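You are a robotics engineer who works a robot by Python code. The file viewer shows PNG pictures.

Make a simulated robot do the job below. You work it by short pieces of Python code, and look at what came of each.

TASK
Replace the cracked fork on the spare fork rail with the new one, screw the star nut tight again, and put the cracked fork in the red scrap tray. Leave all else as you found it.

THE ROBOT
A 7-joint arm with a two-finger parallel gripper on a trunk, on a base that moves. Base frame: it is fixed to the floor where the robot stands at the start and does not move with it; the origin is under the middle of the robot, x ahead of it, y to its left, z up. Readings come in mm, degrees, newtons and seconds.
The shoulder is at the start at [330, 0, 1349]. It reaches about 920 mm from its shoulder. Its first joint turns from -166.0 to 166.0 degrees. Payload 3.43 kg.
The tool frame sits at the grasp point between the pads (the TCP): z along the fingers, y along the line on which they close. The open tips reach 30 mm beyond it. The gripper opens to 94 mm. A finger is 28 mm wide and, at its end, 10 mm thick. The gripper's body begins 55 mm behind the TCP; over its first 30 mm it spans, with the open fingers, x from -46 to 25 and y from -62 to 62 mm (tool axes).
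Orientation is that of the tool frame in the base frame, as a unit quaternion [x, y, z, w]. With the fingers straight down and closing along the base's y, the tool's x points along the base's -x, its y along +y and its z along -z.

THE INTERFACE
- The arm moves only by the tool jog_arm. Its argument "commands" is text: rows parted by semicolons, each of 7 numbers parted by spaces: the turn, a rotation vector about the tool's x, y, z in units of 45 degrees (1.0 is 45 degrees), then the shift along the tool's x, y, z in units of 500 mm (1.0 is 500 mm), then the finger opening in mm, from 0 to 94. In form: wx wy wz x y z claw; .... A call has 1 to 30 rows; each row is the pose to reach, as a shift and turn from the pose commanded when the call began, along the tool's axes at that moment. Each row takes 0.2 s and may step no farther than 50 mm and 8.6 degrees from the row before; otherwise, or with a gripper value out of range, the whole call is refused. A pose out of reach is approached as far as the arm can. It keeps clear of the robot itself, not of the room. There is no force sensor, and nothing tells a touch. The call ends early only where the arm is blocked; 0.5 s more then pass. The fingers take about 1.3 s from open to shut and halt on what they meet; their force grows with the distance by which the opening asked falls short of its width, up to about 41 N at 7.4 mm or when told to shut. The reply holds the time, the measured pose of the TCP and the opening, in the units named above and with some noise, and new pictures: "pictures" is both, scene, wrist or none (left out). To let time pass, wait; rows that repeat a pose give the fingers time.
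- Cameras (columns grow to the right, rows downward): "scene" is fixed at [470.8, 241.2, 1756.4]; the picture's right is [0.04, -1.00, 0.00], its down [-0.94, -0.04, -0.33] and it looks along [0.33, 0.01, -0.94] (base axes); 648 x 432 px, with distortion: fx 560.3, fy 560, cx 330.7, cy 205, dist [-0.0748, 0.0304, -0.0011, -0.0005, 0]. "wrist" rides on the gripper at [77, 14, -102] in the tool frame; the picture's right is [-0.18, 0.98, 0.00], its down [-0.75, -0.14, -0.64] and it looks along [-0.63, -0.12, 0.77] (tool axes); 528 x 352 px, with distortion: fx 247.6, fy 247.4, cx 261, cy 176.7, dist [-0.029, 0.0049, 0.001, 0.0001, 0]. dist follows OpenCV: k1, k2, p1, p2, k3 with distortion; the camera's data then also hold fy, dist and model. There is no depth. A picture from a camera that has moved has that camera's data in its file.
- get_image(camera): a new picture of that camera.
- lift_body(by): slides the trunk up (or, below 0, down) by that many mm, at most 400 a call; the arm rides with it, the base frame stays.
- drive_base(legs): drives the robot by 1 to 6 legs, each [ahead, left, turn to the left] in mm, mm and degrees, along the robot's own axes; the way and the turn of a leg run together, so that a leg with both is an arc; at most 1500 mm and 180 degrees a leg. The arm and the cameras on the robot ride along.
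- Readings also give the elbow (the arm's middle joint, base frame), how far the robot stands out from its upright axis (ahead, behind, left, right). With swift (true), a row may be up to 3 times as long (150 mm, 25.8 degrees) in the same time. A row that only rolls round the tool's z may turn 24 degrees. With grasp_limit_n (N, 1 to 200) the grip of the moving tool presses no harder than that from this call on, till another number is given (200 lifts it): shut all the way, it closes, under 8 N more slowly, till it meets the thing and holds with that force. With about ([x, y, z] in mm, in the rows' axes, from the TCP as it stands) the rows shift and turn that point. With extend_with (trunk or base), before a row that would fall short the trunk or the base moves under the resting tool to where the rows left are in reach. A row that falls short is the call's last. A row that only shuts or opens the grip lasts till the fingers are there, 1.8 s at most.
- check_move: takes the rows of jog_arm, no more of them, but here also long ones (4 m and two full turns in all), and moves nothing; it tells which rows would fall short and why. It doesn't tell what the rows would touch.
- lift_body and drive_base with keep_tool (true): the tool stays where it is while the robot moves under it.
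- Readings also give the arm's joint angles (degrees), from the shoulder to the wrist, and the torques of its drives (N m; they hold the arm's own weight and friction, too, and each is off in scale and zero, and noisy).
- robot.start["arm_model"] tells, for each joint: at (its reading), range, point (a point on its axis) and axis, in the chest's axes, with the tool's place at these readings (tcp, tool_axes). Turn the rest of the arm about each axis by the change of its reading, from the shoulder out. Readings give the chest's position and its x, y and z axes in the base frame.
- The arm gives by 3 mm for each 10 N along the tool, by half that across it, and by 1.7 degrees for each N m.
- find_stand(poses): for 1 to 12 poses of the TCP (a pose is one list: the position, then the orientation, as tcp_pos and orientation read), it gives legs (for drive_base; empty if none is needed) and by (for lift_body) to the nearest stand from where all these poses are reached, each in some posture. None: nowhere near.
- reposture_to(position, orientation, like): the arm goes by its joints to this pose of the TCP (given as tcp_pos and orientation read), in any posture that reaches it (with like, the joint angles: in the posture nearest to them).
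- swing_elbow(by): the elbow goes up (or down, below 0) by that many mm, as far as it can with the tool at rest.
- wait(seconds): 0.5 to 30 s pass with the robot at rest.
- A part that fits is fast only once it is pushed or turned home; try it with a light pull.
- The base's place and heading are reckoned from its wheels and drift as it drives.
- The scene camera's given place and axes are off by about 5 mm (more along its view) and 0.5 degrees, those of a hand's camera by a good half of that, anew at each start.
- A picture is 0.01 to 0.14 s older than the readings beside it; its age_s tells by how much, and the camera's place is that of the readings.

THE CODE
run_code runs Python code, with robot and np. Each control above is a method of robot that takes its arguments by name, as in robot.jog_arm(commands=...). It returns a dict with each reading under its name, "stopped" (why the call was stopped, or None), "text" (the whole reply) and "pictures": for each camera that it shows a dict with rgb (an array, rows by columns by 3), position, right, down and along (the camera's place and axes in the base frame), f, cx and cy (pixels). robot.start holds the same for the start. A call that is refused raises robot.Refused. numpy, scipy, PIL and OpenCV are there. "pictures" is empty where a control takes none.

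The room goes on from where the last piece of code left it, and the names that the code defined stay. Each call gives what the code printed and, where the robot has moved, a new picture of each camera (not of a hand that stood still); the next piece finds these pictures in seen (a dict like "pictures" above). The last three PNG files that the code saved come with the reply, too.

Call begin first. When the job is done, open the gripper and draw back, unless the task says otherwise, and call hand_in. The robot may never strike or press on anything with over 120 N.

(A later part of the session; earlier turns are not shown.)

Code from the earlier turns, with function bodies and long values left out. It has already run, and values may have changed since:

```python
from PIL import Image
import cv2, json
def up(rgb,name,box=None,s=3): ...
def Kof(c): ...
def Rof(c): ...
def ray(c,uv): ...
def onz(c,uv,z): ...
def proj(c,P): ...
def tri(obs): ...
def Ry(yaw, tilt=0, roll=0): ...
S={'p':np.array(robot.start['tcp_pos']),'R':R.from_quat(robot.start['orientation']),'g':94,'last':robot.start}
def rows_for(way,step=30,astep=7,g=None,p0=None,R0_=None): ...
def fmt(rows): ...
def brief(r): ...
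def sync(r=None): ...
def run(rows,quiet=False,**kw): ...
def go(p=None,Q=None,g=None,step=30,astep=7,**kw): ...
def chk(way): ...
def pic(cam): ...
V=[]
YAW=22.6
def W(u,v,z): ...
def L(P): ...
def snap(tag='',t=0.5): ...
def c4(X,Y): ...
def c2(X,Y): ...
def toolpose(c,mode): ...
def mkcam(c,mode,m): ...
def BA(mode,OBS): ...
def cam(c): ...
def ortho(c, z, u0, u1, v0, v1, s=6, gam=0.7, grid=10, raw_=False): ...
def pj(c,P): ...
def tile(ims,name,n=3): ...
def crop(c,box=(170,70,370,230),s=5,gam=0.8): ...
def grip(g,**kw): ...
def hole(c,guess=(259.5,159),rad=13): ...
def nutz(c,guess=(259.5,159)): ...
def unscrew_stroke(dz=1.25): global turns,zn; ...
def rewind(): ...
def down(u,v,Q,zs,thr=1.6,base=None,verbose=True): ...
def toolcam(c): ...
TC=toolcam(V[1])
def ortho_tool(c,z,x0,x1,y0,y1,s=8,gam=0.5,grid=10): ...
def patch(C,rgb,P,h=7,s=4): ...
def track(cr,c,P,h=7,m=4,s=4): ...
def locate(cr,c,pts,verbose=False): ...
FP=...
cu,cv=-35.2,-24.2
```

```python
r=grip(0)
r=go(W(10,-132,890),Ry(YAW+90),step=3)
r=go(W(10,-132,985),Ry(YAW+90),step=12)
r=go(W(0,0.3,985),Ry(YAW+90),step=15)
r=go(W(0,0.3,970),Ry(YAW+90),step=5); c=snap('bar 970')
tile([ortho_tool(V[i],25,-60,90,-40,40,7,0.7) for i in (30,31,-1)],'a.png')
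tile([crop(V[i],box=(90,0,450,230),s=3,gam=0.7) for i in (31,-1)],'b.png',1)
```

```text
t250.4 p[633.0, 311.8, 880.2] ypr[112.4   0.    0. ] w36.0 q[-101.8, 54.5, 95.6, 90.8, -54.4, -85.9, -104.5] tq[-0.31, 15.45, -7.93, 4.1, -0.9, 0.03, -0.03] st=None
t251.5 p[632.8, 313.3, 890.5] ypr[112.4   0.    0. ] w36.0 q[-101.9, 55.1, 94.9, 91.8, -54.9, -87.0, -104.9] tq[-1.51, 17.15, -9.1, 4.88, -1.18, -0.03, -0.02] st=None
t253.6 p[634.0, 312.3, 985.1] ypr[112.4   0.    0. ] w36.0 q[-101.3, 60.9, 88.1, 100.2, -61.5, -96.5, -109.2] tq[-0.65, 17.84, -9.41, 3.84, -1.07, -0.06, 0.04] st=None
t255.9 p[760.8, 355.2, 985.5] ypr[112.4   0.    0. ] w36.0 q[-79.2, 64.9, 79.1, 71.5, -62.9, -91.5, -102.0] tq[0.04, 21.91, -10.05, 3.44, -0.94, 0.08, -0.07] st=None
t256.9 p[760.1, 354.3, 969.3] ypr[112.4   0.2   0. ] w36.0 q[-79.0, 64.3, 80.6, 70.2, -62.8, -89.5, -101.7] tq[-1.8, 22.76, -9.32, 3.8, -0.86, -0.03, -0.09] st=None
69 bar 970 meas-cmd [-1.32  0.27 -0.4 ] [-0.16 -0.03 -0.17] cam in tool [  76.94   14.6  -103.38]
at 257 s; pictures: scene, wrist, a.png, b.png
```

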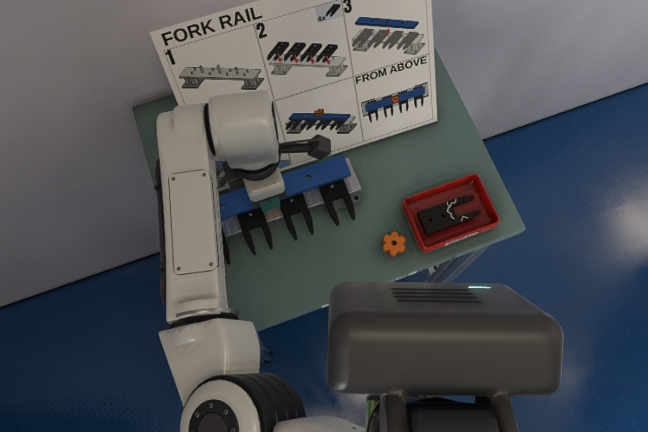

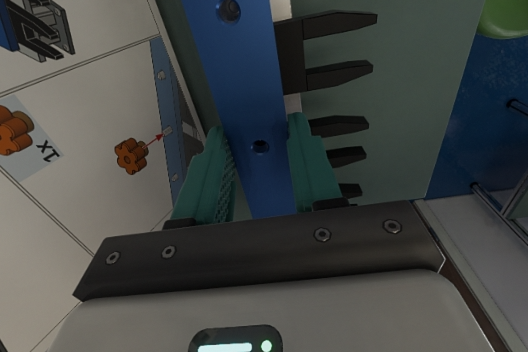

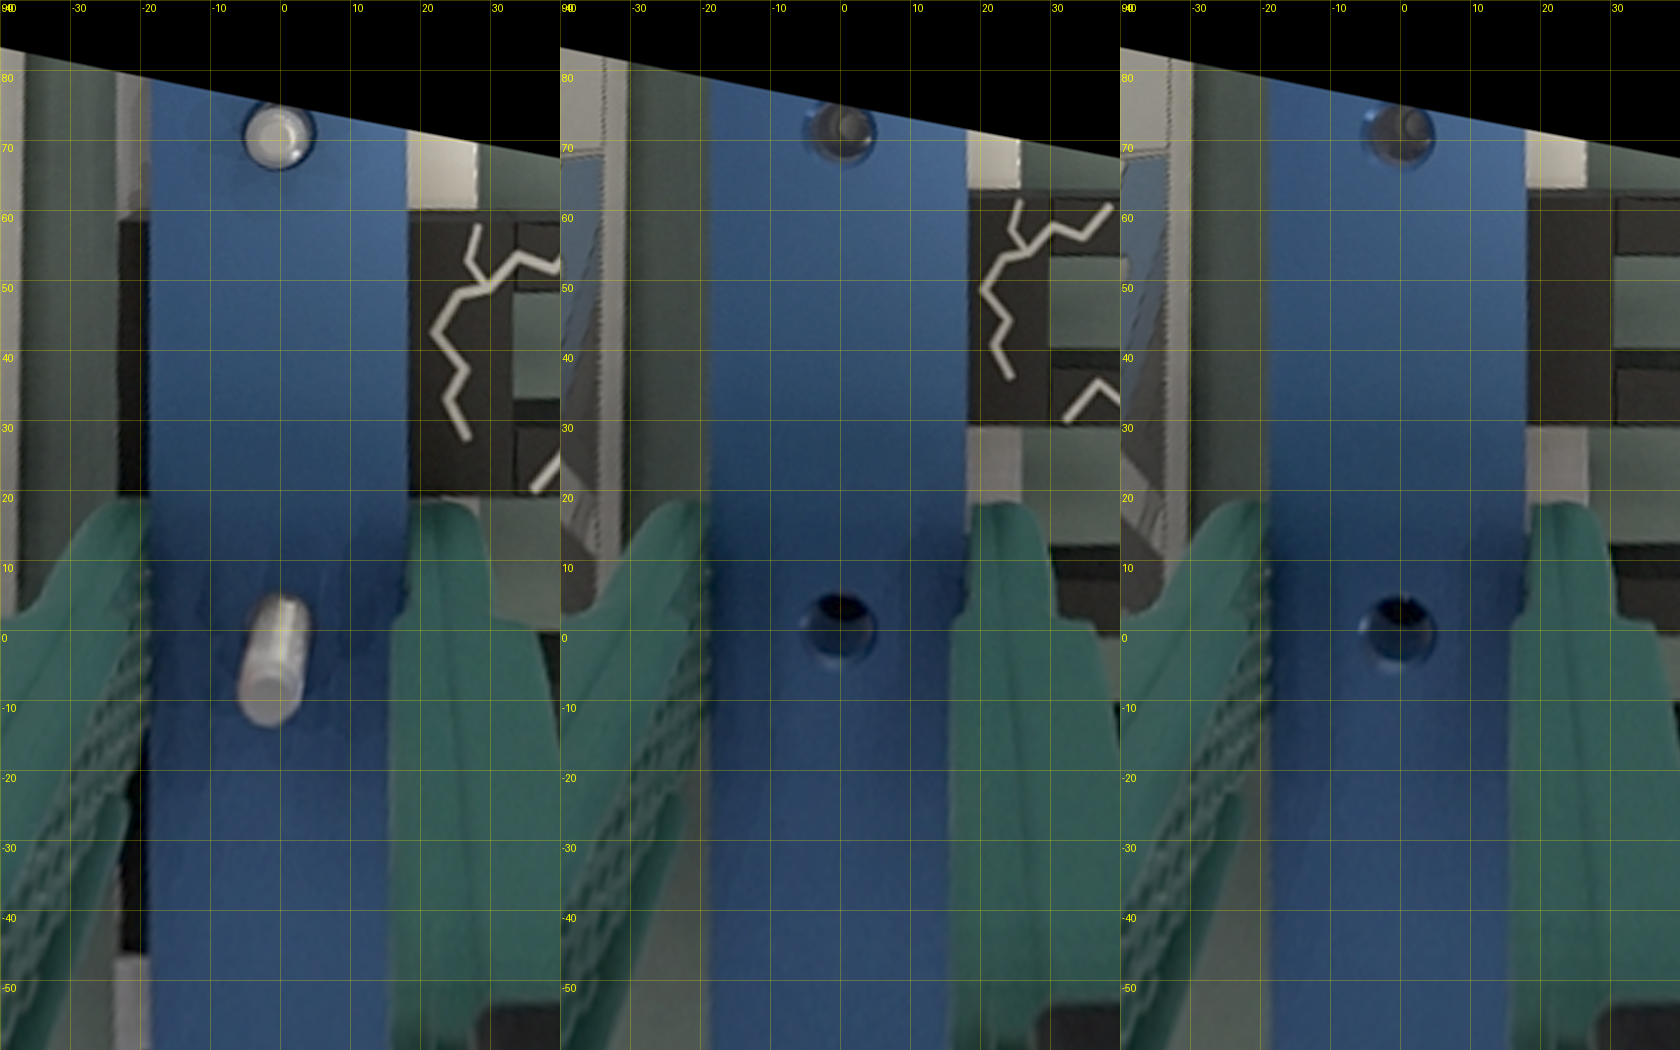

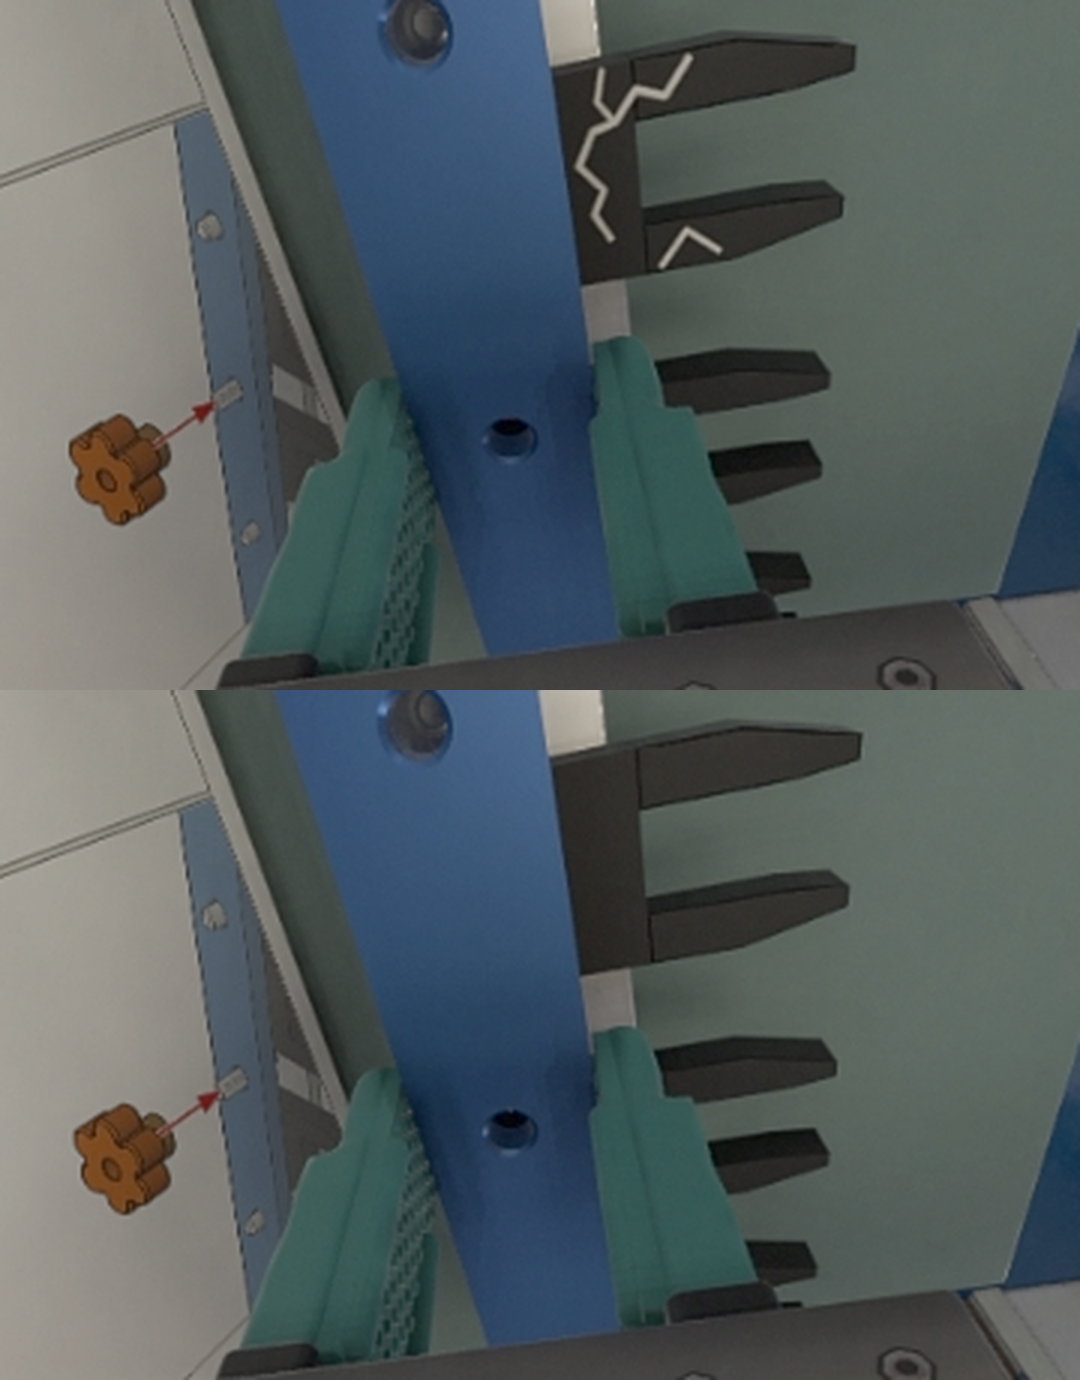

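```python
BP=[W(*x) for x in [(21,-76,906),(49,-76,906),(-21,-76,906),(-49,-76,906),(-35,-34,906),(-56,-29,903)]]
CP=[W(*x) for x in [(-22,-43,908),(-47,-30,908),(-25,-27,908)]]
print('31 vs 30',locate(V[30],V[31],BP+CP,True))
print('69 vs 30',locate(V[30],V[69],BP,True))
print('69 vs 31',locate(V[31],V[69],BP,True))
print('29 vs 30',locate(V[30],V[29],BP+CP))
print('28 vs 30',locate(V[30],V[28],BP+CP))
print('27 vs 30',locate(V[30],V[27],BP+CP))
def ptool(c,P,h=7,s=4):
    a=(np.arange(2*h*s)+.5)/s-h; A,B=np.meshgrid(a,a); X=np.array(P,float)+A[...,None]*np.array([1,0,0])+B[...,None]*np.array([0,1,0])
    uv=pj(TC,X.reshape(-1,3)).reshape(*A.shape,2).astype(np.float32)
    return cv2.remap(np.sqrt(c['rgb'].astype(np.float32)[...,2]+2),uv[...,0],uv[...,1],cv2.INTER_CUBIC,borderMode=cv2.BORDER_REPLICATE)
def shift_tool(cr,c,P,h=7,m=3,s=4):
    N=cv2.matchTemplate(ptool(c,P,h+m,s),ptool(cr,P,h,s),cv2.TM_CCOEFF_NORMED); j,i=np.unravel_index(N.argmax(),N.shape)
    di=.5*(N[j,i-1]-N[j,i+1])/(N[j,i-1]-2*N[j,i]+N[j,i+1]); dj=.5*(N[j-1,i]-N[j+1,i])/(N[j-1,i]-2*N[j,i]+N[j+1,i])
    return np.array([(i+di)/s-m,(j+dj)/s-m,N.max()])
print(shift_tool(V[31],V[69],(0,0,25)),shift_tool(V[31],V[69],(68,0,25),h=6))
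```

```text
[0.99 1.   0.97 0.99 0.97 0.98 0.96 0.98 0.98] [-0.   0.   0.1 -0.   0.  -0.1  0.1  0.1 -0.2 -0.3  0.2  0.1 -0.1 -0.  -0.1  0.1 -0.1  0.   0.  -0.  -0.1]
31 vs 30 (array([-0.47, -0.73,  1.53,  0.03, -0.01, -0.06]), 9, np.float64(0.10614880286550157))
[0.99 1.   0.98 0.99 0.92 0.85] [-0.2  0.3 -0.1 -0.   0.2 -0.4  0.   0.1  0.5 -0.6 -0.3  0.3  0.  -0.  -0.3]
69 vs 30 (array([-0.88,  0.67,  1.81,  0.  , -0.  , -0.36]), 6, np.float64(0.29318916839597503))
[0.99 1.   0.99 0.99 0.99 0.83] [-0.2  0.3 -0.3  0.   0.2 -0.4 -0.1 -0.2  0.5  0.  -0.   0.2 -0.1  0.  -0.2]
69 vs 31 (array([-0.24,  1.29,  0.09, -0.03,  0.  , -0.28]), 6, np.float64(0.22900147746469857))
29 vs 30 (array([ 0.05, -0.42,  3.55,  0.01, -0.02, -0.07]), 7, np.float64(0.08944174420625091))
28 vs 30 (array([ 0.42,  0.19,  3.35,  0.1 , -0.  , -0.01]), 9, np.float64(0.20742463852290507))
27 vs 30 (array([ 0.68, -0.52,  0.06,  0.05, -0.1 , -0.11]), 9, np.float64(0.17716659273137442))
[-0.59 -0.04  0.99] [-0.46 -0.13  0.97]
at 257 s; pictures: none, as the robot has not moved
```

```python
QB=Ry(YAW+90.2); cu,cv=0.1,-0.5
ims=[]
for z in (967,964.5,962,959.5,957,954,950,946,943.5):
    r=go(W(cu,cv,z),QB,step=2,quiet=True); c=snap('bar ins')
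    x,n,e=locate(V[30],c,BP); sh=shift_tool(V[69],c,(-6,0,25),h=14) if z>960 else None
    print('   z',z,'pos',np.array([cu,cv,z])+x[:3],x[5],'tq',S['last']['joint torques'],sh)
    if c['tp'][2]-z>2.2: print('held up'); break
tile([crop(V[i],box=(150,0,400,230),s=3,gam=0.7) for i in (30,-1)],'a.png')
```

```text
70 bar ins meas-cmd [-0.34  0.69 -1.1 ] [-0.1   0.06  0.3 ] cam in tool [  77.15   14.54 -103.09]
   z 967 pos [ -0.53   0.51 968.75] -0.08812380036373763 tq [-0.71, 23.29, -9.69, 3.28, -1.02, 0.06, 0.01] [-0.02 -0.    1.  ]
71 bar ins meas-cmd [-2.04  1.29 -0.5 ] [-0.1   0.06  0.3 ] cam in tool [  76.67   15.42 -102.79]
   z 964.5 pos [ -0.11  -0.18 966.45] -0.08165770084991061 tq [-1.05, 22.37, -9.43, 3.66, -1.03, 0.0, -0.05] [-0.09  0.    0.99]
72 bar ins meas-cmd [-1.14  0.39 -0.4 ] [-0.1   0.06  0.3 ] cam in tool [  76.87   14.43 -102.69]
   z 962 pos [ -0.34   0.37 963.26] -0.09281546620000804 tq [-1.17, 22.54, -9.36, 3.41, -0.98, -0.01, 0.03] [-0.14 -0.08  0.91]
73 bar ins meas-cmd [-2.74  0.99 -1.5 ] [-0.1   0.06  0.3 ] cam in tool [  77.18   14.23 -103.59]
   z 959.5 pos [ -0.65  -0.27 960.46] -0.03509511873214843 tq [-0.99, 22.86, -9.26, 4.13, -1.07, -0.06, -0.04] None
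74 bar ins meas-cmd [-2.14  0.59 -1.  ] [-0.1   0.06  0.2 ] cam in tool [  78.05   14.14 -104.19]
   z 957 pos [ -0.75   0.05 958.18] -0.17294381275357232 tq [-1.23, 23.21, -9.41, 3.78, -0.91, 0.16, -0.02] None
75 bar ins meas-cmd [-1.34 -0.81  0.2 ] [-0.1   0.06  0.2 ] cam in tool [  75.77   14.91 -102.99]
   z 954 pos [ -0.7    0.02 954.99] -0.17435688178489578 tq [-0.7, 22.89, -9.21, 3.93, -0.92, 0.16, -0.1] None
76 bar ins meas-cmd [-0.74 -0.31 -0.7 ] [-0.1   0.06  0.2 ] cam in tool [  77.44   15.07 -102.79]
   z 950 pos [ -0.66   0.04 950.83] -0.15706154262530625 tq [-0.69, 23.01, -9.69, 4.23, -0.98, 0.17, -0.13] None
77 bar ins meas-cmd [-2.84  0.39  0.6 ] [-0.13 -0.19 -0.05] cam in tool [  77.76   12.72 -101.67]
   z 946 pos [ -0.54  -0.22 946.85] -0.2081267754515305 tq [-1.81, 22.45, -8.63, 3.15, -0.94, -0.44, -0.11] None
78 bar ins meas-cmd [-2.04  0.59 -0.3 ] [-0.06 -0.1  -0.12] cam in tool [  77.49   13.78 -102.29]
   z 943.5 pos [ -0.48  -0.27 944.42] -0.2281783602509261 tq [-2.0, 22.18, -8.63, 3.27, -0.79, -0.48, -0.13] None
at 269 s; pictures: scene, wrist, a.png
```

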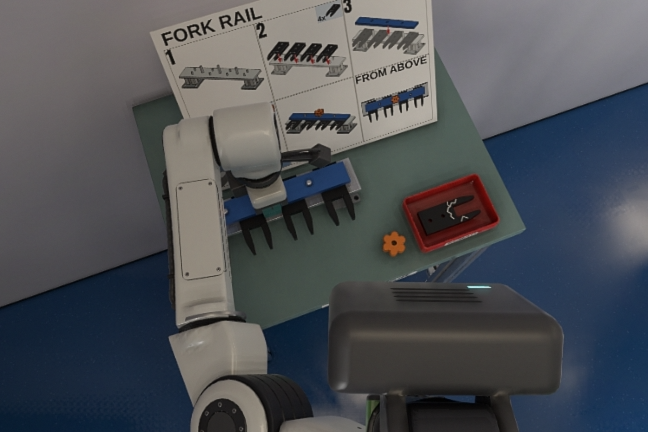

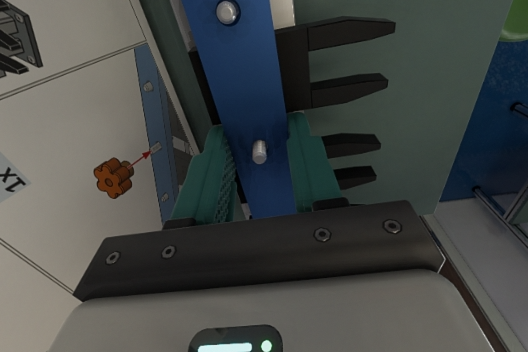

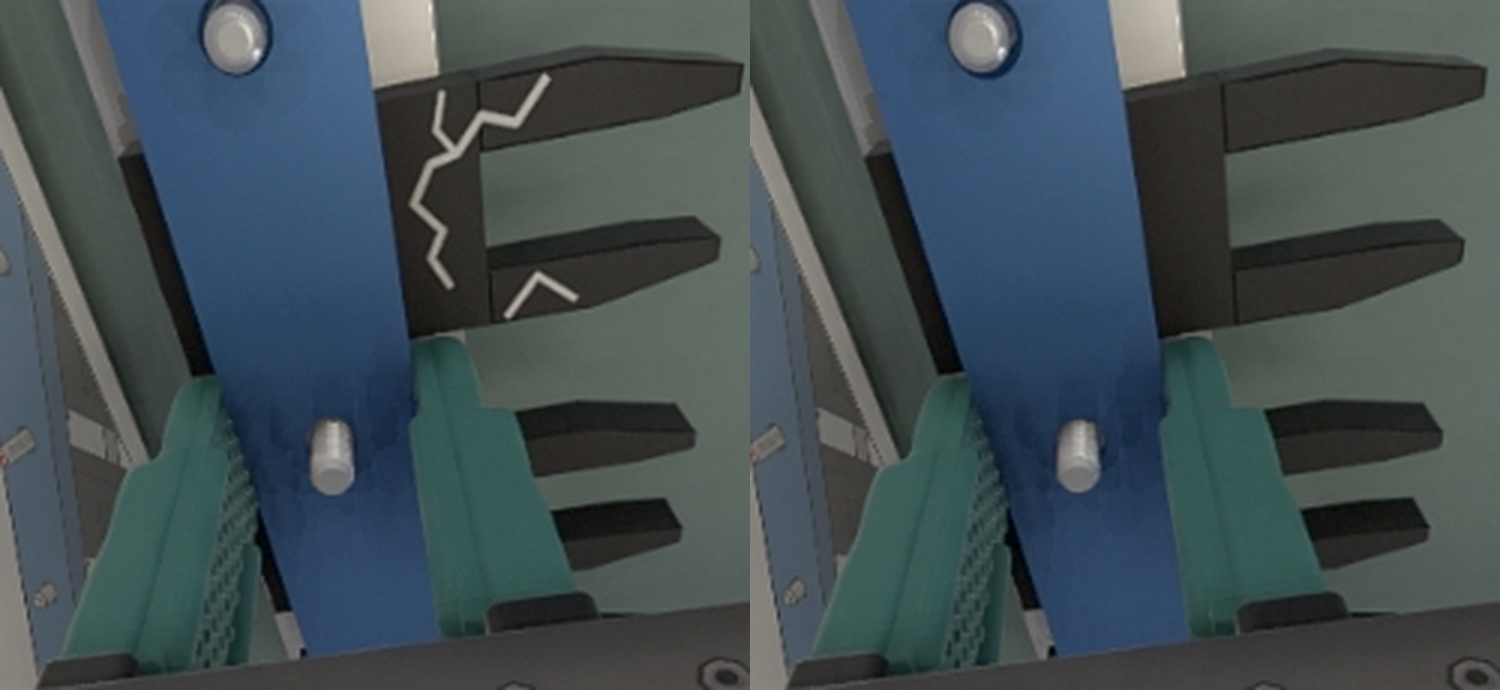

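```python
r=go(W(0.1,-0.1,942),QB,step=2); c=snap('bar seated'); print(locate(V[30],c,BP))
go(W(0.1,-0.1,943.2),QB); grip(41); grip(50)
r=go(W(0,0,955),Ry(YAW+90),step=5); c=snap('bar free'); 
tile([crop(V[i],box=(150,0,400,230),s=3,gam=0.7) for i in (27,-1)],'a.png')
r=go(W(0,0,990),Ry(YAW+90),g=54,step=15)
r=go(W(-172,-128,990),Ry(YAW+94),step=25)
r=go(W(-172,-128,900),Ry(YAW+94),step=15)
r=go(W(-172,-128,885),Ry(YAW+94),step=5); c=snap('nut regrip open'); print(hole(c),hole(V[24]),hole(V[23]))
tile([ortho_tool(V[i],12.5,-30,30,-35,35,8,0.8) for i in (10,24,-1)],'b.png')
```

```text
t269.1 p[759.2, 355.0, 942.6] ypr[112.8   0.1  -0.1] w36.0 q[-78.6, 62.1, 81.0, 68.1, -60.9, -87.3, -100.8] tq[-1.09, 21.53, -8.51, 2.9, -0.78, 0.06, 0.07] st=None
79 bar seated meas-cmd [-1.71  0.93  0.6 ] [-0.06 -0.1   0.04] cam in tool [  78.36   15.46 -102.39]
(array([-0.55,  0.06,  1.68, -0.06, -0.06, -0.05]), 6, np.float64(0.2687684780504501))
t270.0 p[759.2, 355.0, 942.6] ypr[112.8   0.1  -0.1] w36.0 q[-78.6, 62.1, 80.9, 68.1, -60.9, -87.3, -100.8] tq[-0.51, 23.11, -9.07, 3.9, -0.86, -0.09, -0.09] st=None
t270.9 p[759.5, 354.1, 943.6] ypr[112.8   0.1  -0.1] w40.8 q[-78.6, 62.1, 80.9, 68.1, -60.9, -87.4, -100.8] tq[-1.2, 21.81, -8.59, 3.34, -0.92, 0.0, -0.1] st=None
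t271.7 p[758.4, 353.6, 943.6] ypr[112.8   0.1  -0.1] w49.6 q[-78.7, 62.1, 80.9, 68.2, -60.9, -87.4, -100.7] tq[-1.06, 21.54, -8.47, 3.26, -0.89, -0.05, 0.02] st=None
t272.7 p[759.3, 355.0, 954.8] ypr[112.8   0.1  -0.1] w49.6 q[-78.9, 62.8, 80.3, 69.3, -61.3, -88.7, -101.3] tq[-0.81, 21.76, -8.93, 3.23, -0.94, -0.09, 0.03] st=None
80 bar free meas-cmd [-1.74  0.99 -0.5 ] [-0.06 -0.1   0.24] cam in tool [  78.11   15.03 -103.09]
t274.2 p[758.6, 354.7, 989.7] ypr[112.4   0.1   0.1] w53.4 q[-79.5, 65.7, 79.8, 72.2, -63.9, -91.6, -102.8] tq[-1.1, 21.84, -9.12, 3.25, -0.87, -0.02, 0.02] st=None
t276.4 p[706.2, 145.3, 991.5] ypr[116.4  -0.1  -0.4] w53.4 q[-80.6, 56.4, 86.9, 107.6, -58.1, -102.1, -139.0] tq[-0.67, 15.55, -8.4, 3.25, -0.91, -0.05, 0.02] st=None
t278.1 p[705.9, 146.4, 900.0] ypr[116.4   0.   -0.2] w53.4 q[-82.9, 51.2, 94.7, 99.8, -50.9, -92.4, -134.1] tq[-0.52, 14.34, -7.66, 4.72, -0.73, 0.05, -0.05] st=None
t279.0 p[707.8, 146.6, 885.1] ypr[116.4   0.   -0.2] w53.4 q[-82.9, 50.1, 95.5, 98.2, -49.6, -91.0, -133.3] tq[-0.86, 14.62, -7.54, 4.85, -0.86, 0.08, 0.06] st=None
81 nut regrip open meas-cmd [-1.27  0.47  0.3 ] [ 0.04 -0.16 -0.2 ] cam in tool [  78.86   15.28 -101.79]
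(array([251.09, 154.27]), array([20.2 , 45.95])) (array([260.38, 159.55]), array([12.35, 15.59])) (array([259.94, 158.38]), array([12.65, 15.6 ]))
at 280 s; pictures: scene, wrist, a.png, b.png
```

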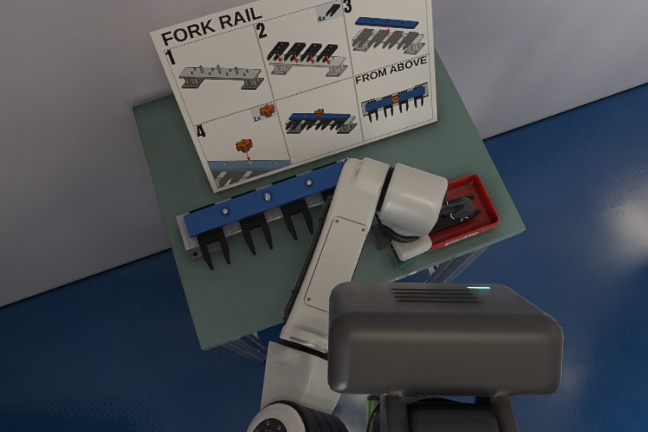

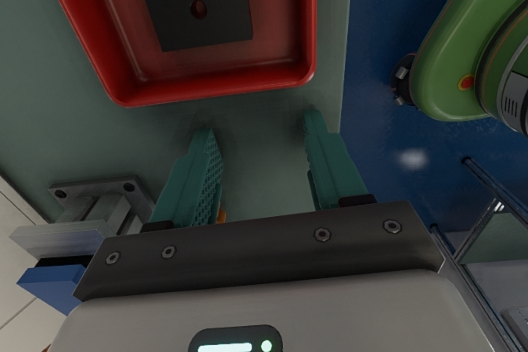

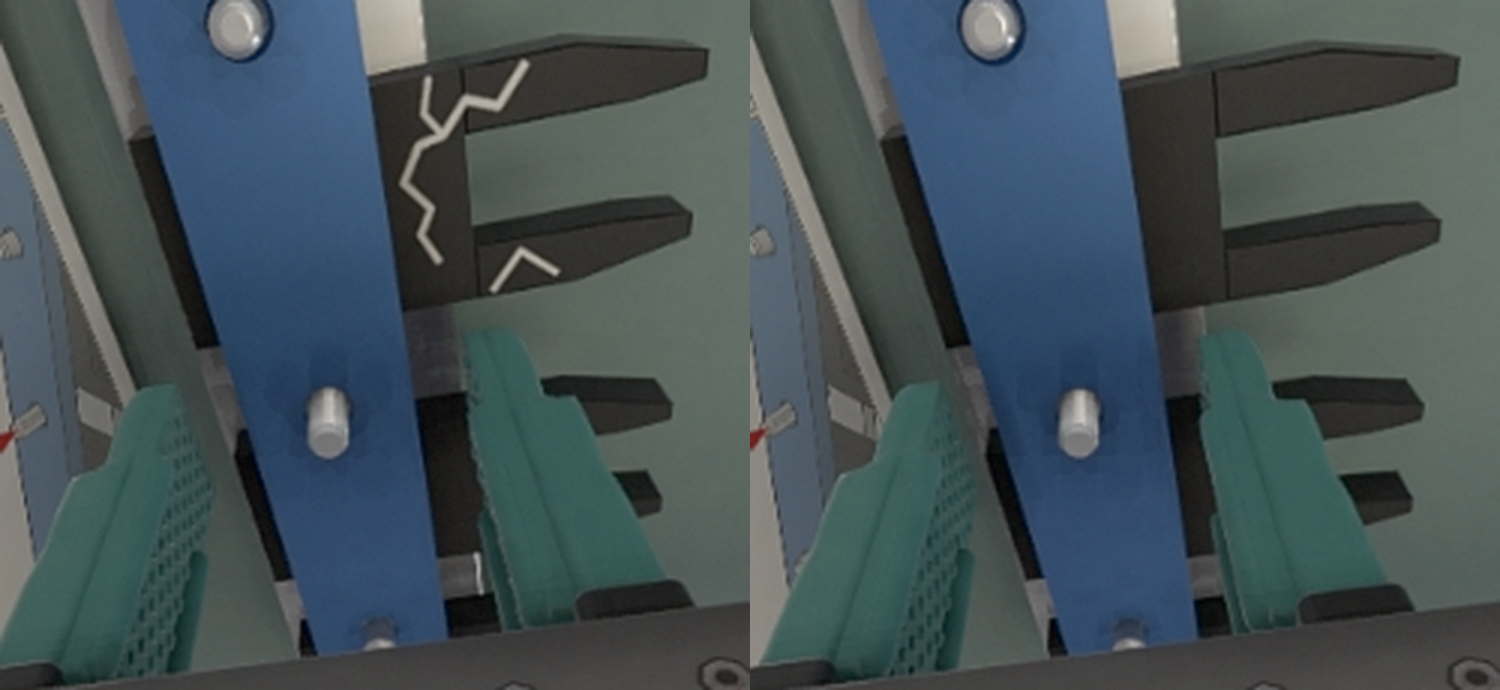

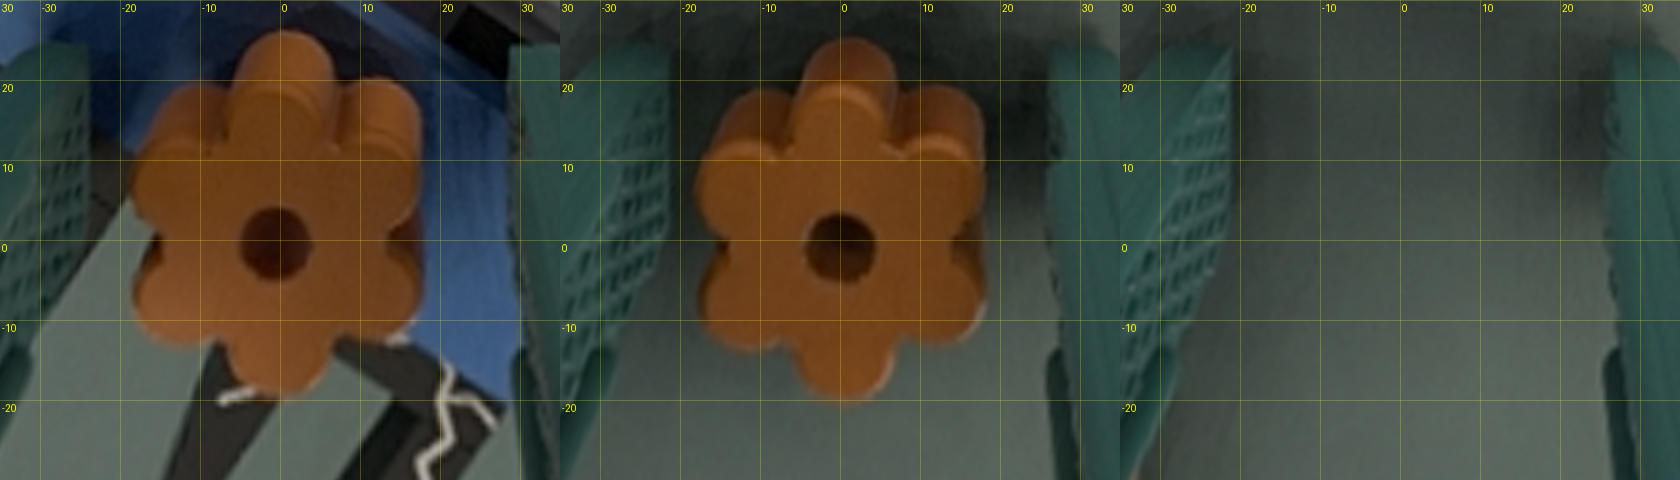

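```python
r=go(W(-172,-128,905),Ry(YAW+94),step=5); c=snap('look1'); 
r=go(W(-172,-128,985),Ry(YAW+94),step=15); c=snap('look2'); crop(c,box=(100,0,428,240),s=4).save('a.png')
```

```text
t280.7 p[707.1, 146.4, 905.2] ypr[116.4   0.   -0.2] w53.4 q[-82.5, 51.9, 94.4, 100.4, -51.6, -92.8, -134.7] tq[-0.38, 14.85, -7.87, 4.23, -0.96, -0.11, 0.05] st=None
82 look1 meas-cmd [-1.97  0.47  0.  ] [ 0.04 -0.16 -0.2 ] cam in tool [  77.79   13.85 -103.49]
t282.7 p[707.1, 145.0, 984.9] ypr[116.4   0.   -0.2] w53.4 q[-80.8, 56.4, 87.5, 107.2, -58.0, -101.3, -138.8] tq[-1.3, 15.82, -8.17, 3.77, -0.88, -0.01, -0.05] st=None
83 look2 meas-cmd [-1.87 -0.83 -0.4 ] [ 0.04 -0.16 -0.2 ] cam in tool [  76.67   14.3  -103.39]
at 283 s; pictures: scene, wrist, a.png
```

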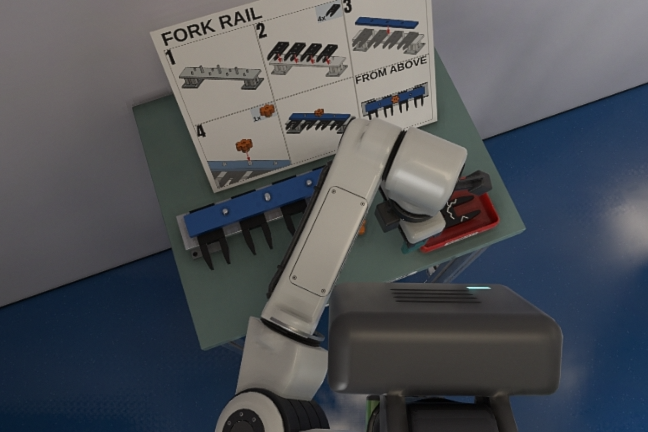

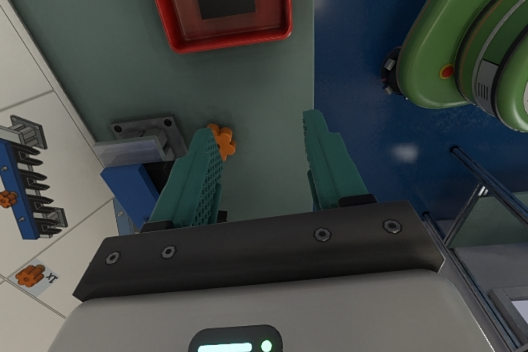

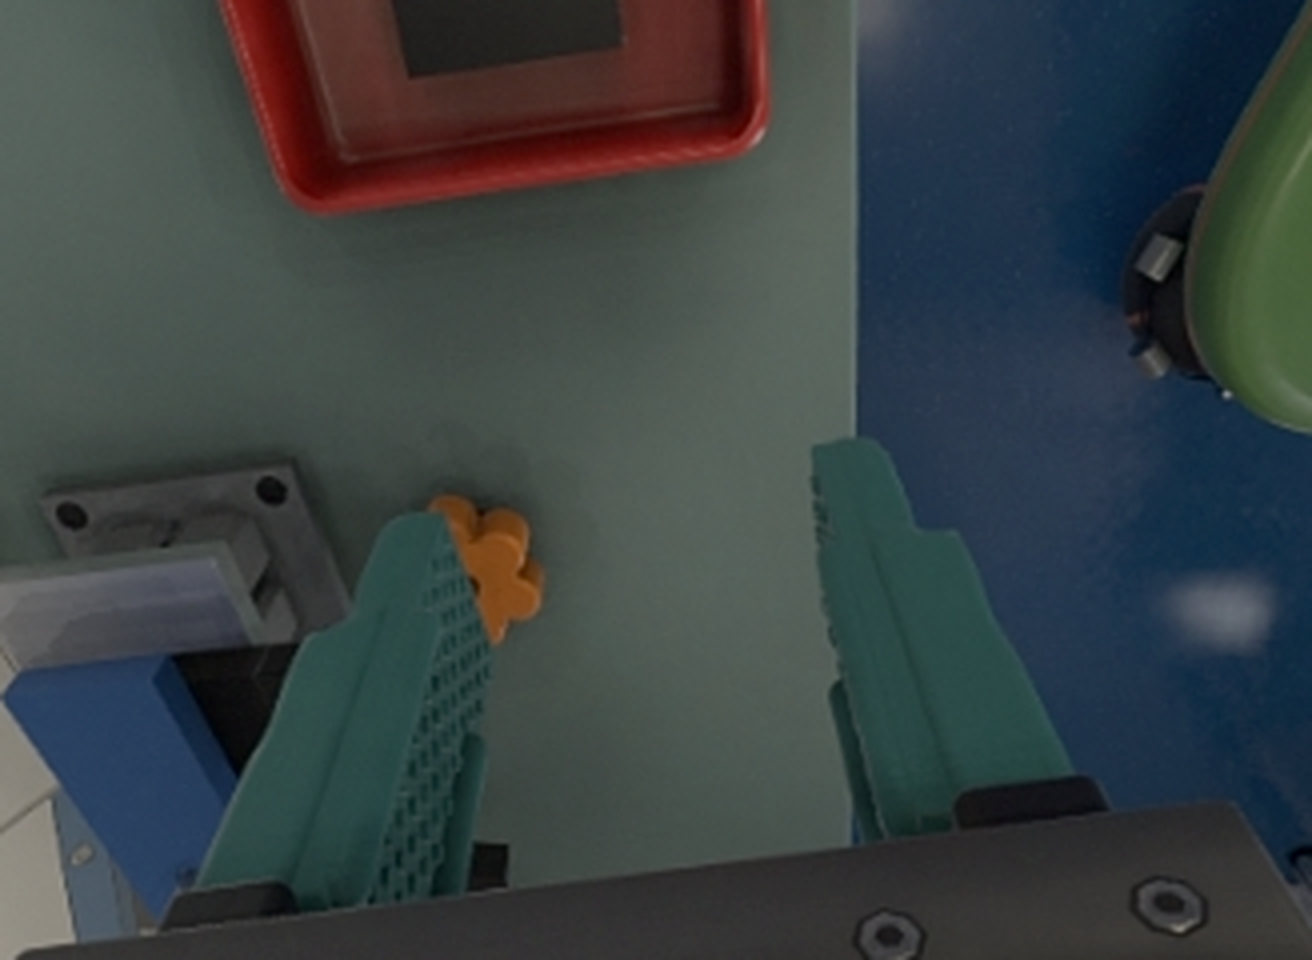

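```python
iL=len(V)-1
r=go(W(-125,-100,985),Ry(YAW),g=94,step=20,astep=8); c=snap('nut look a'); ia=len(V)-1
r=go(W(-125,-140,965),Ry(YAW),g=94,step=20); c=snap('nut look b'); ib=len(V)-1
tile([crop(V[i],box=(130,20,390,230),s=3) for i in (ia,ib)],'a.png')
tile([ortho(V[i],872,-190,-60,-150,-30,5) for i in (ia,ib)],'b.png')
tile([crop(V[i],box=(100,0,428,200),s=2) for i in (25,iL,24,81)],'c.png',2)
```

```text
t286.0 p[714.7, 200.3, 984.2] ypr[22.6 -0.1  0.1] w93.8 q[-81.8, 71.1, 97.4, 100.1, -70.0, -86.3, -42.7] tq[-0.5, 18.32, -9.58, 2.16, -0.83, -0.02, 0.02] st=None
84 nut look a meas-cmd [-2.05  0.22 -0.7 ] [ 0.13 -0.09 -0.  ] cam in tool [  77.25   14.11 -103.16]
t287.6 p[678.7, 184.7, 965.4] ypr[22.6 -0.1  0.1] w93.8 q[-86.3, 69.0, 101.1, 106.6, -66.5, -85.9, -45.9] tq[-0.92, 16.13, -9.27, 2.27, -0.88, -0.14, 0.03] st=None
85 nut look b meas-cmd [-1.23 -0.01  0.5 ] [ 0.13 -0.09 -0.  ] cam in tool [  76.68   14.19 -101.26]
at 288 s; pictures: scene, wrist, a.png, b.png, c.png
```

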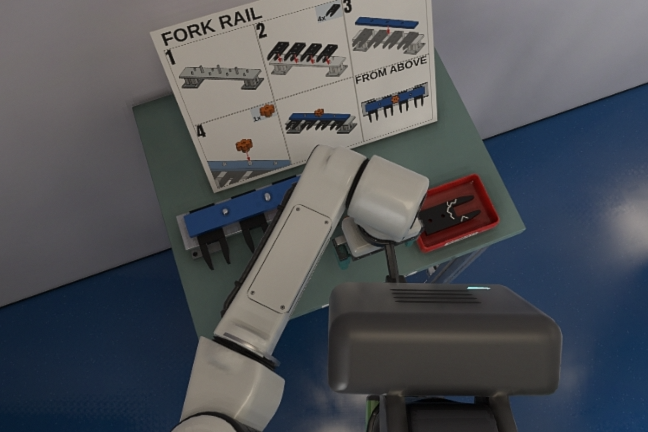

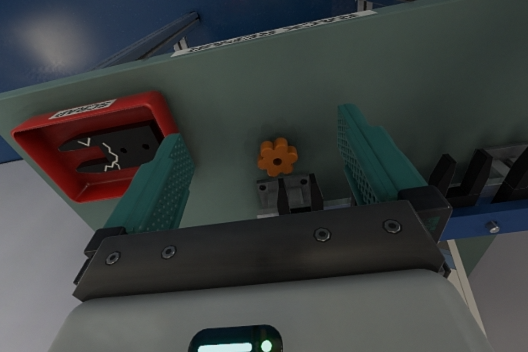

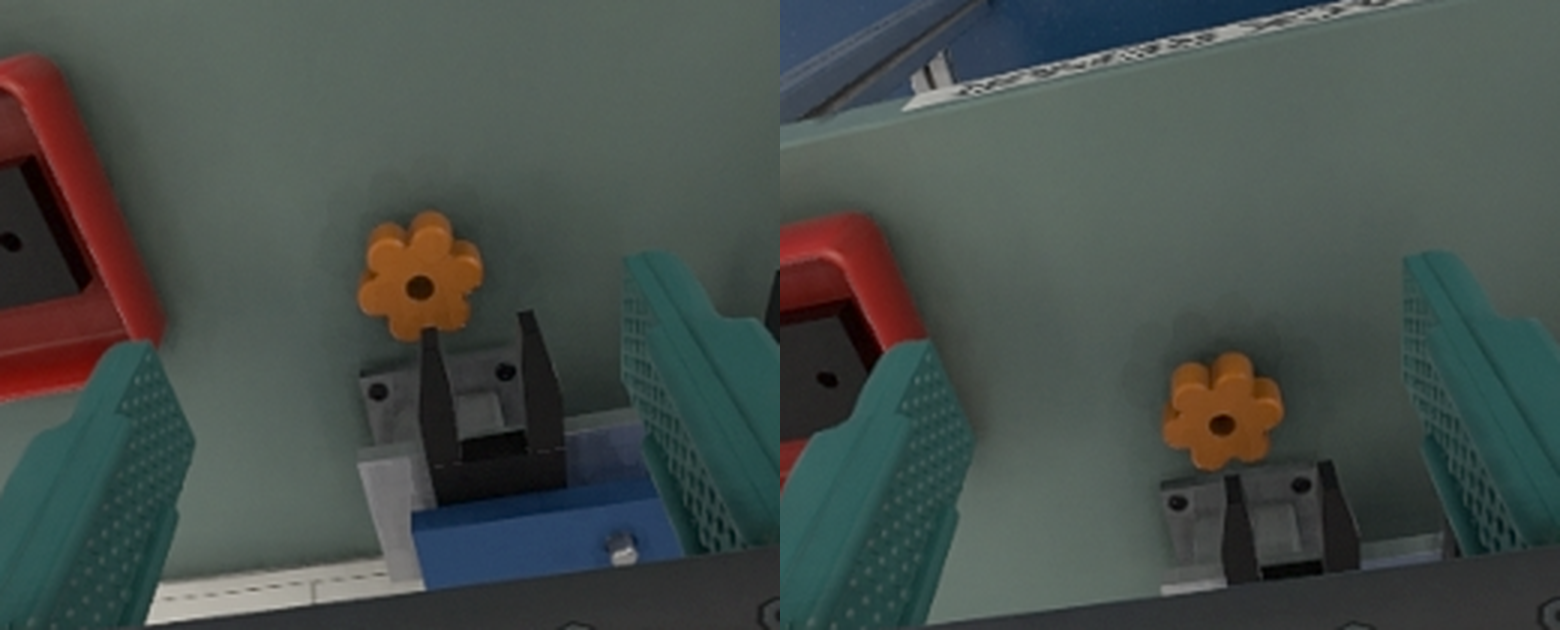

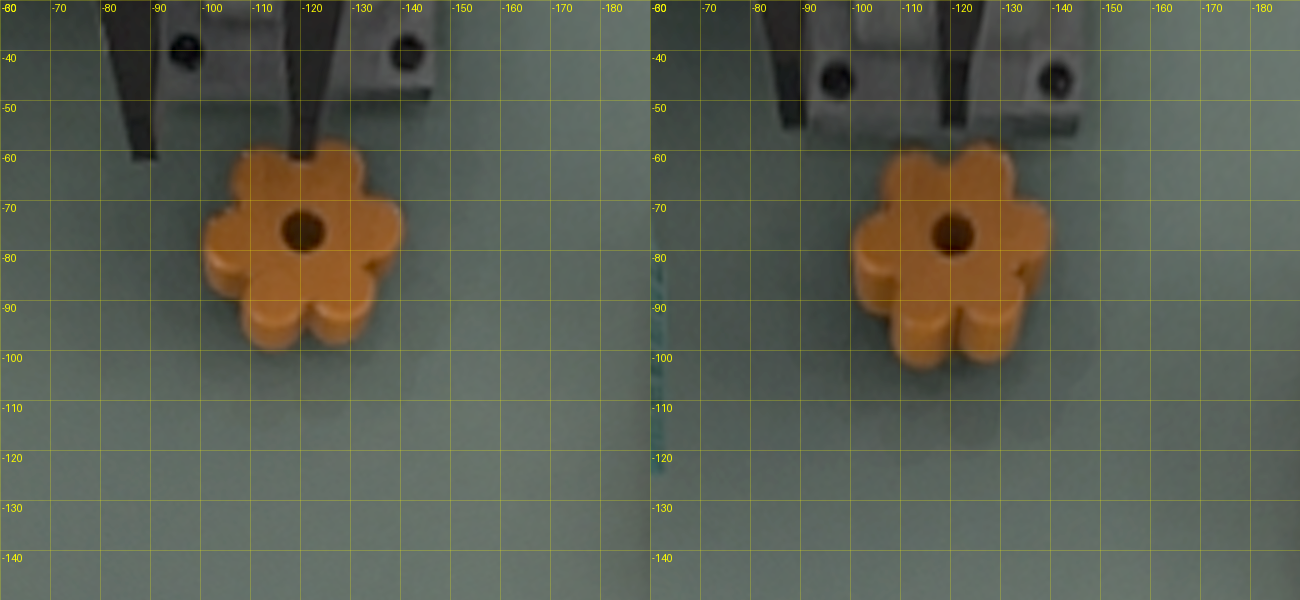

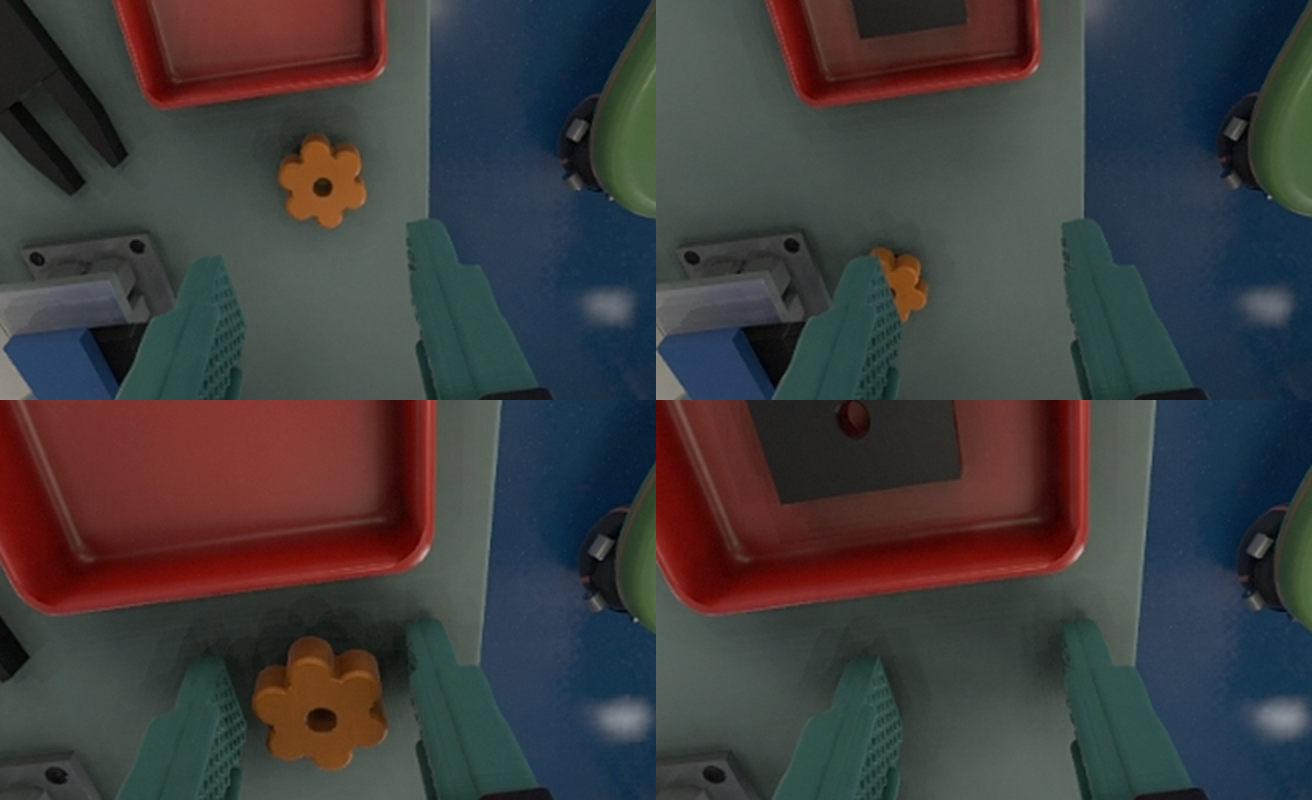

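```python
from scipy.spatial import cKDTree
from matplotlib.path import Path
```

```text
Traceback (most recent call last):
  File "code43", line 3, in <module>
    from matplotlib.path import Path
ModuleNotFoundError: No module named 'matplotlib'
at 288 s; pictures: none, as the robot has not moved
```

```python
from scipy.spatial import cKDTree
pts=[]
for v_ in np.arange(-76.5,26,1.):
    ho=21 if v_>-54 else 21-(21-16.2)*(-54-v_)/22.
    for u_ in np.arange(-ho,ho+.01,ho/20):
        if v_<-34 and abs(u_)<10: continue
        for z_ in (896,899,902,905,908): pts.append(W(-105.3+u_,v_,z_))
for u_ in np.arange(-146,-80,2.):
    for v_ in np.arange(-30,30,2.): pts.append(W(u_,v_,896))
    for v_ in np.arange(-36,36,2.): pts.append(W(u_,v_,853))
    if u_>-136:
        for v_ in np.arange(-18,19,2.): pts.append(W(u_,v_,918))
pts=np.array(pts)
def clear(P,Q,w):
    X=Q.inv().apply(pts-P); best=1e9
    for (x0,x1,t,z0,z1) in [(-14,17,11,14,33),(-17,19,18,-20,14),(-20,22,22,-55,-20)]:
        lo=np.array([x0,w/2,z0]);hi=np.array([x1,w/2+t,z1]); Y=X.copy();Y[:,1]=abs(Y[:,1])
        best=min(best,np.linalg.norm(np.maximum(0,np.maximum(lo-Y,Y-hi)),axis=1).min())
    lo=np.array([-46,-62,-150]);hi=np.array([25,62,-55])
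    return best,np.linalg.norm(np.maximum(0,np.maximum(lo-X,X-hi)),axis=1).min()
Cn=W(-120.5,-76.6,865)
for tilt in (0,-15,-22,-30):
    Q=Ry(YAW+34,tilt); P=Cn-Q.apply([0,0,22])
    print(tilt,L(P),[np.round(min(clear(P-Q.apply([0,0,b]),Q,w)[0] for b in range(0,80,5)),1) for w in (35,50)],clear(P,Q,50)[1],'lowest',min((P+Q.apply([x,0,32.5]))[2] for x in (-13,16)))
im=Image.fromarray(V[ib]['rgb']).crop((160,0,390,70)).rotate(180).resize((1380,600),Image.LANCZOS); im.save('a.png')
```

```text
0 [-120.5  -76.6  887. ] [np.float64(0.0), np.float64(0.0)] 24.0 lowest 854.5
-15 [-123.68  -81.32  886.25] [np.float64(4.5), np.float64(6.2)] 35.35770547009622 lowest 850.7166741023244
-22 [-125.11  -83.43  885.4 ] [np.float64(6.8), np.float64(8.8)] 36.97552527347957 lowest 849.2708640323941
-30 [-126.65  -85.72  884.05] [np.float64(9.2), np.float64(11.1)] 39.55326449525992 lowest 847.9067332602634
at 288 s; pictures: a.png
```

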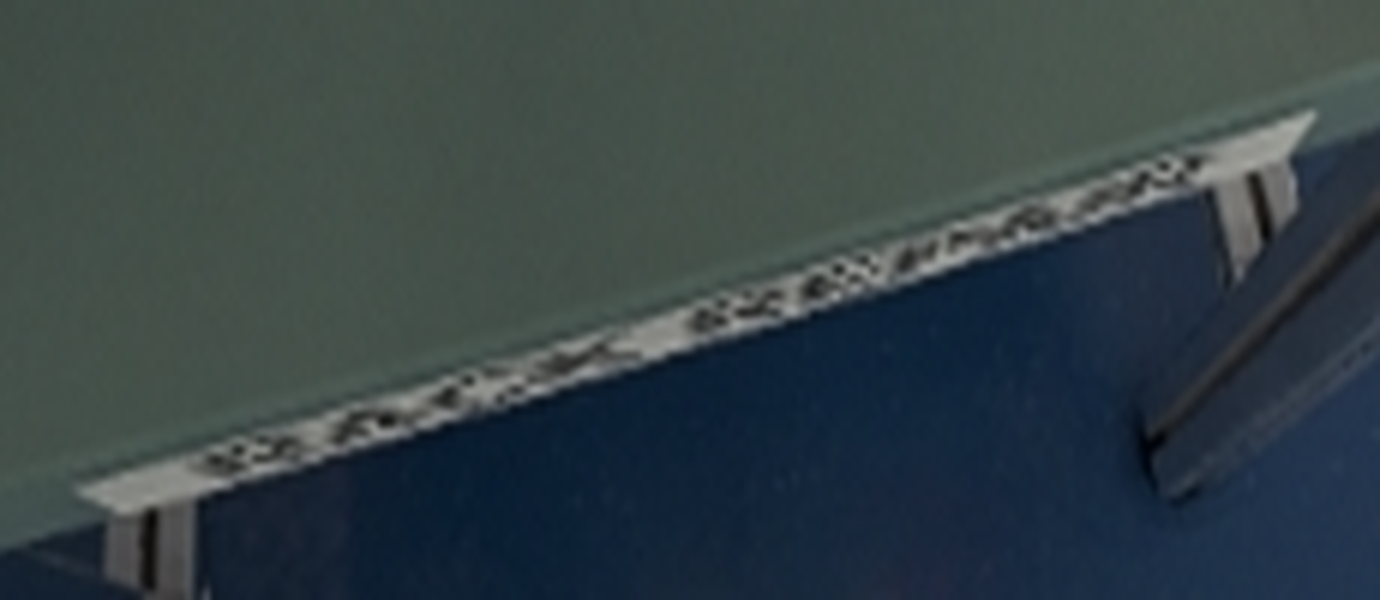

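```python
QT=Ry(YAW+34,-20); PG=Cn-QT.apply([0,0,23]); back=lambda b: PG-QT.apply([0,0,b])
chk([(back(80),QT),(PG,QT)])
r=go(back(80),QT,g=50,step=15,astep=6); c=snap('lean 80')
tile([crop(c,box=(130,20,390,230),s=3),ortho(c,872,-190,-60,-150,-30,5)],'a.png')
```

```text
every row is in reach
t290.0 p[716.2, 183.2, 962.2] ypr[ 57.  -20.   -0.5] w49.7 q[-82.7, 63.8, 98.9, 112.8, -42.6, -91.5, -87.7] tq[-1.47, 16.29, -8.77, 3.24, -0.46, 0.08, 0.1] st=None
86 lean 80 meas-cmd [-0.74 -0.82  0.01] [-0.17 -0.24 -0.03] cam in tool [  76.31   15.98 -102.22]
at 291 s; pictures: scene, wrist, a.png
```

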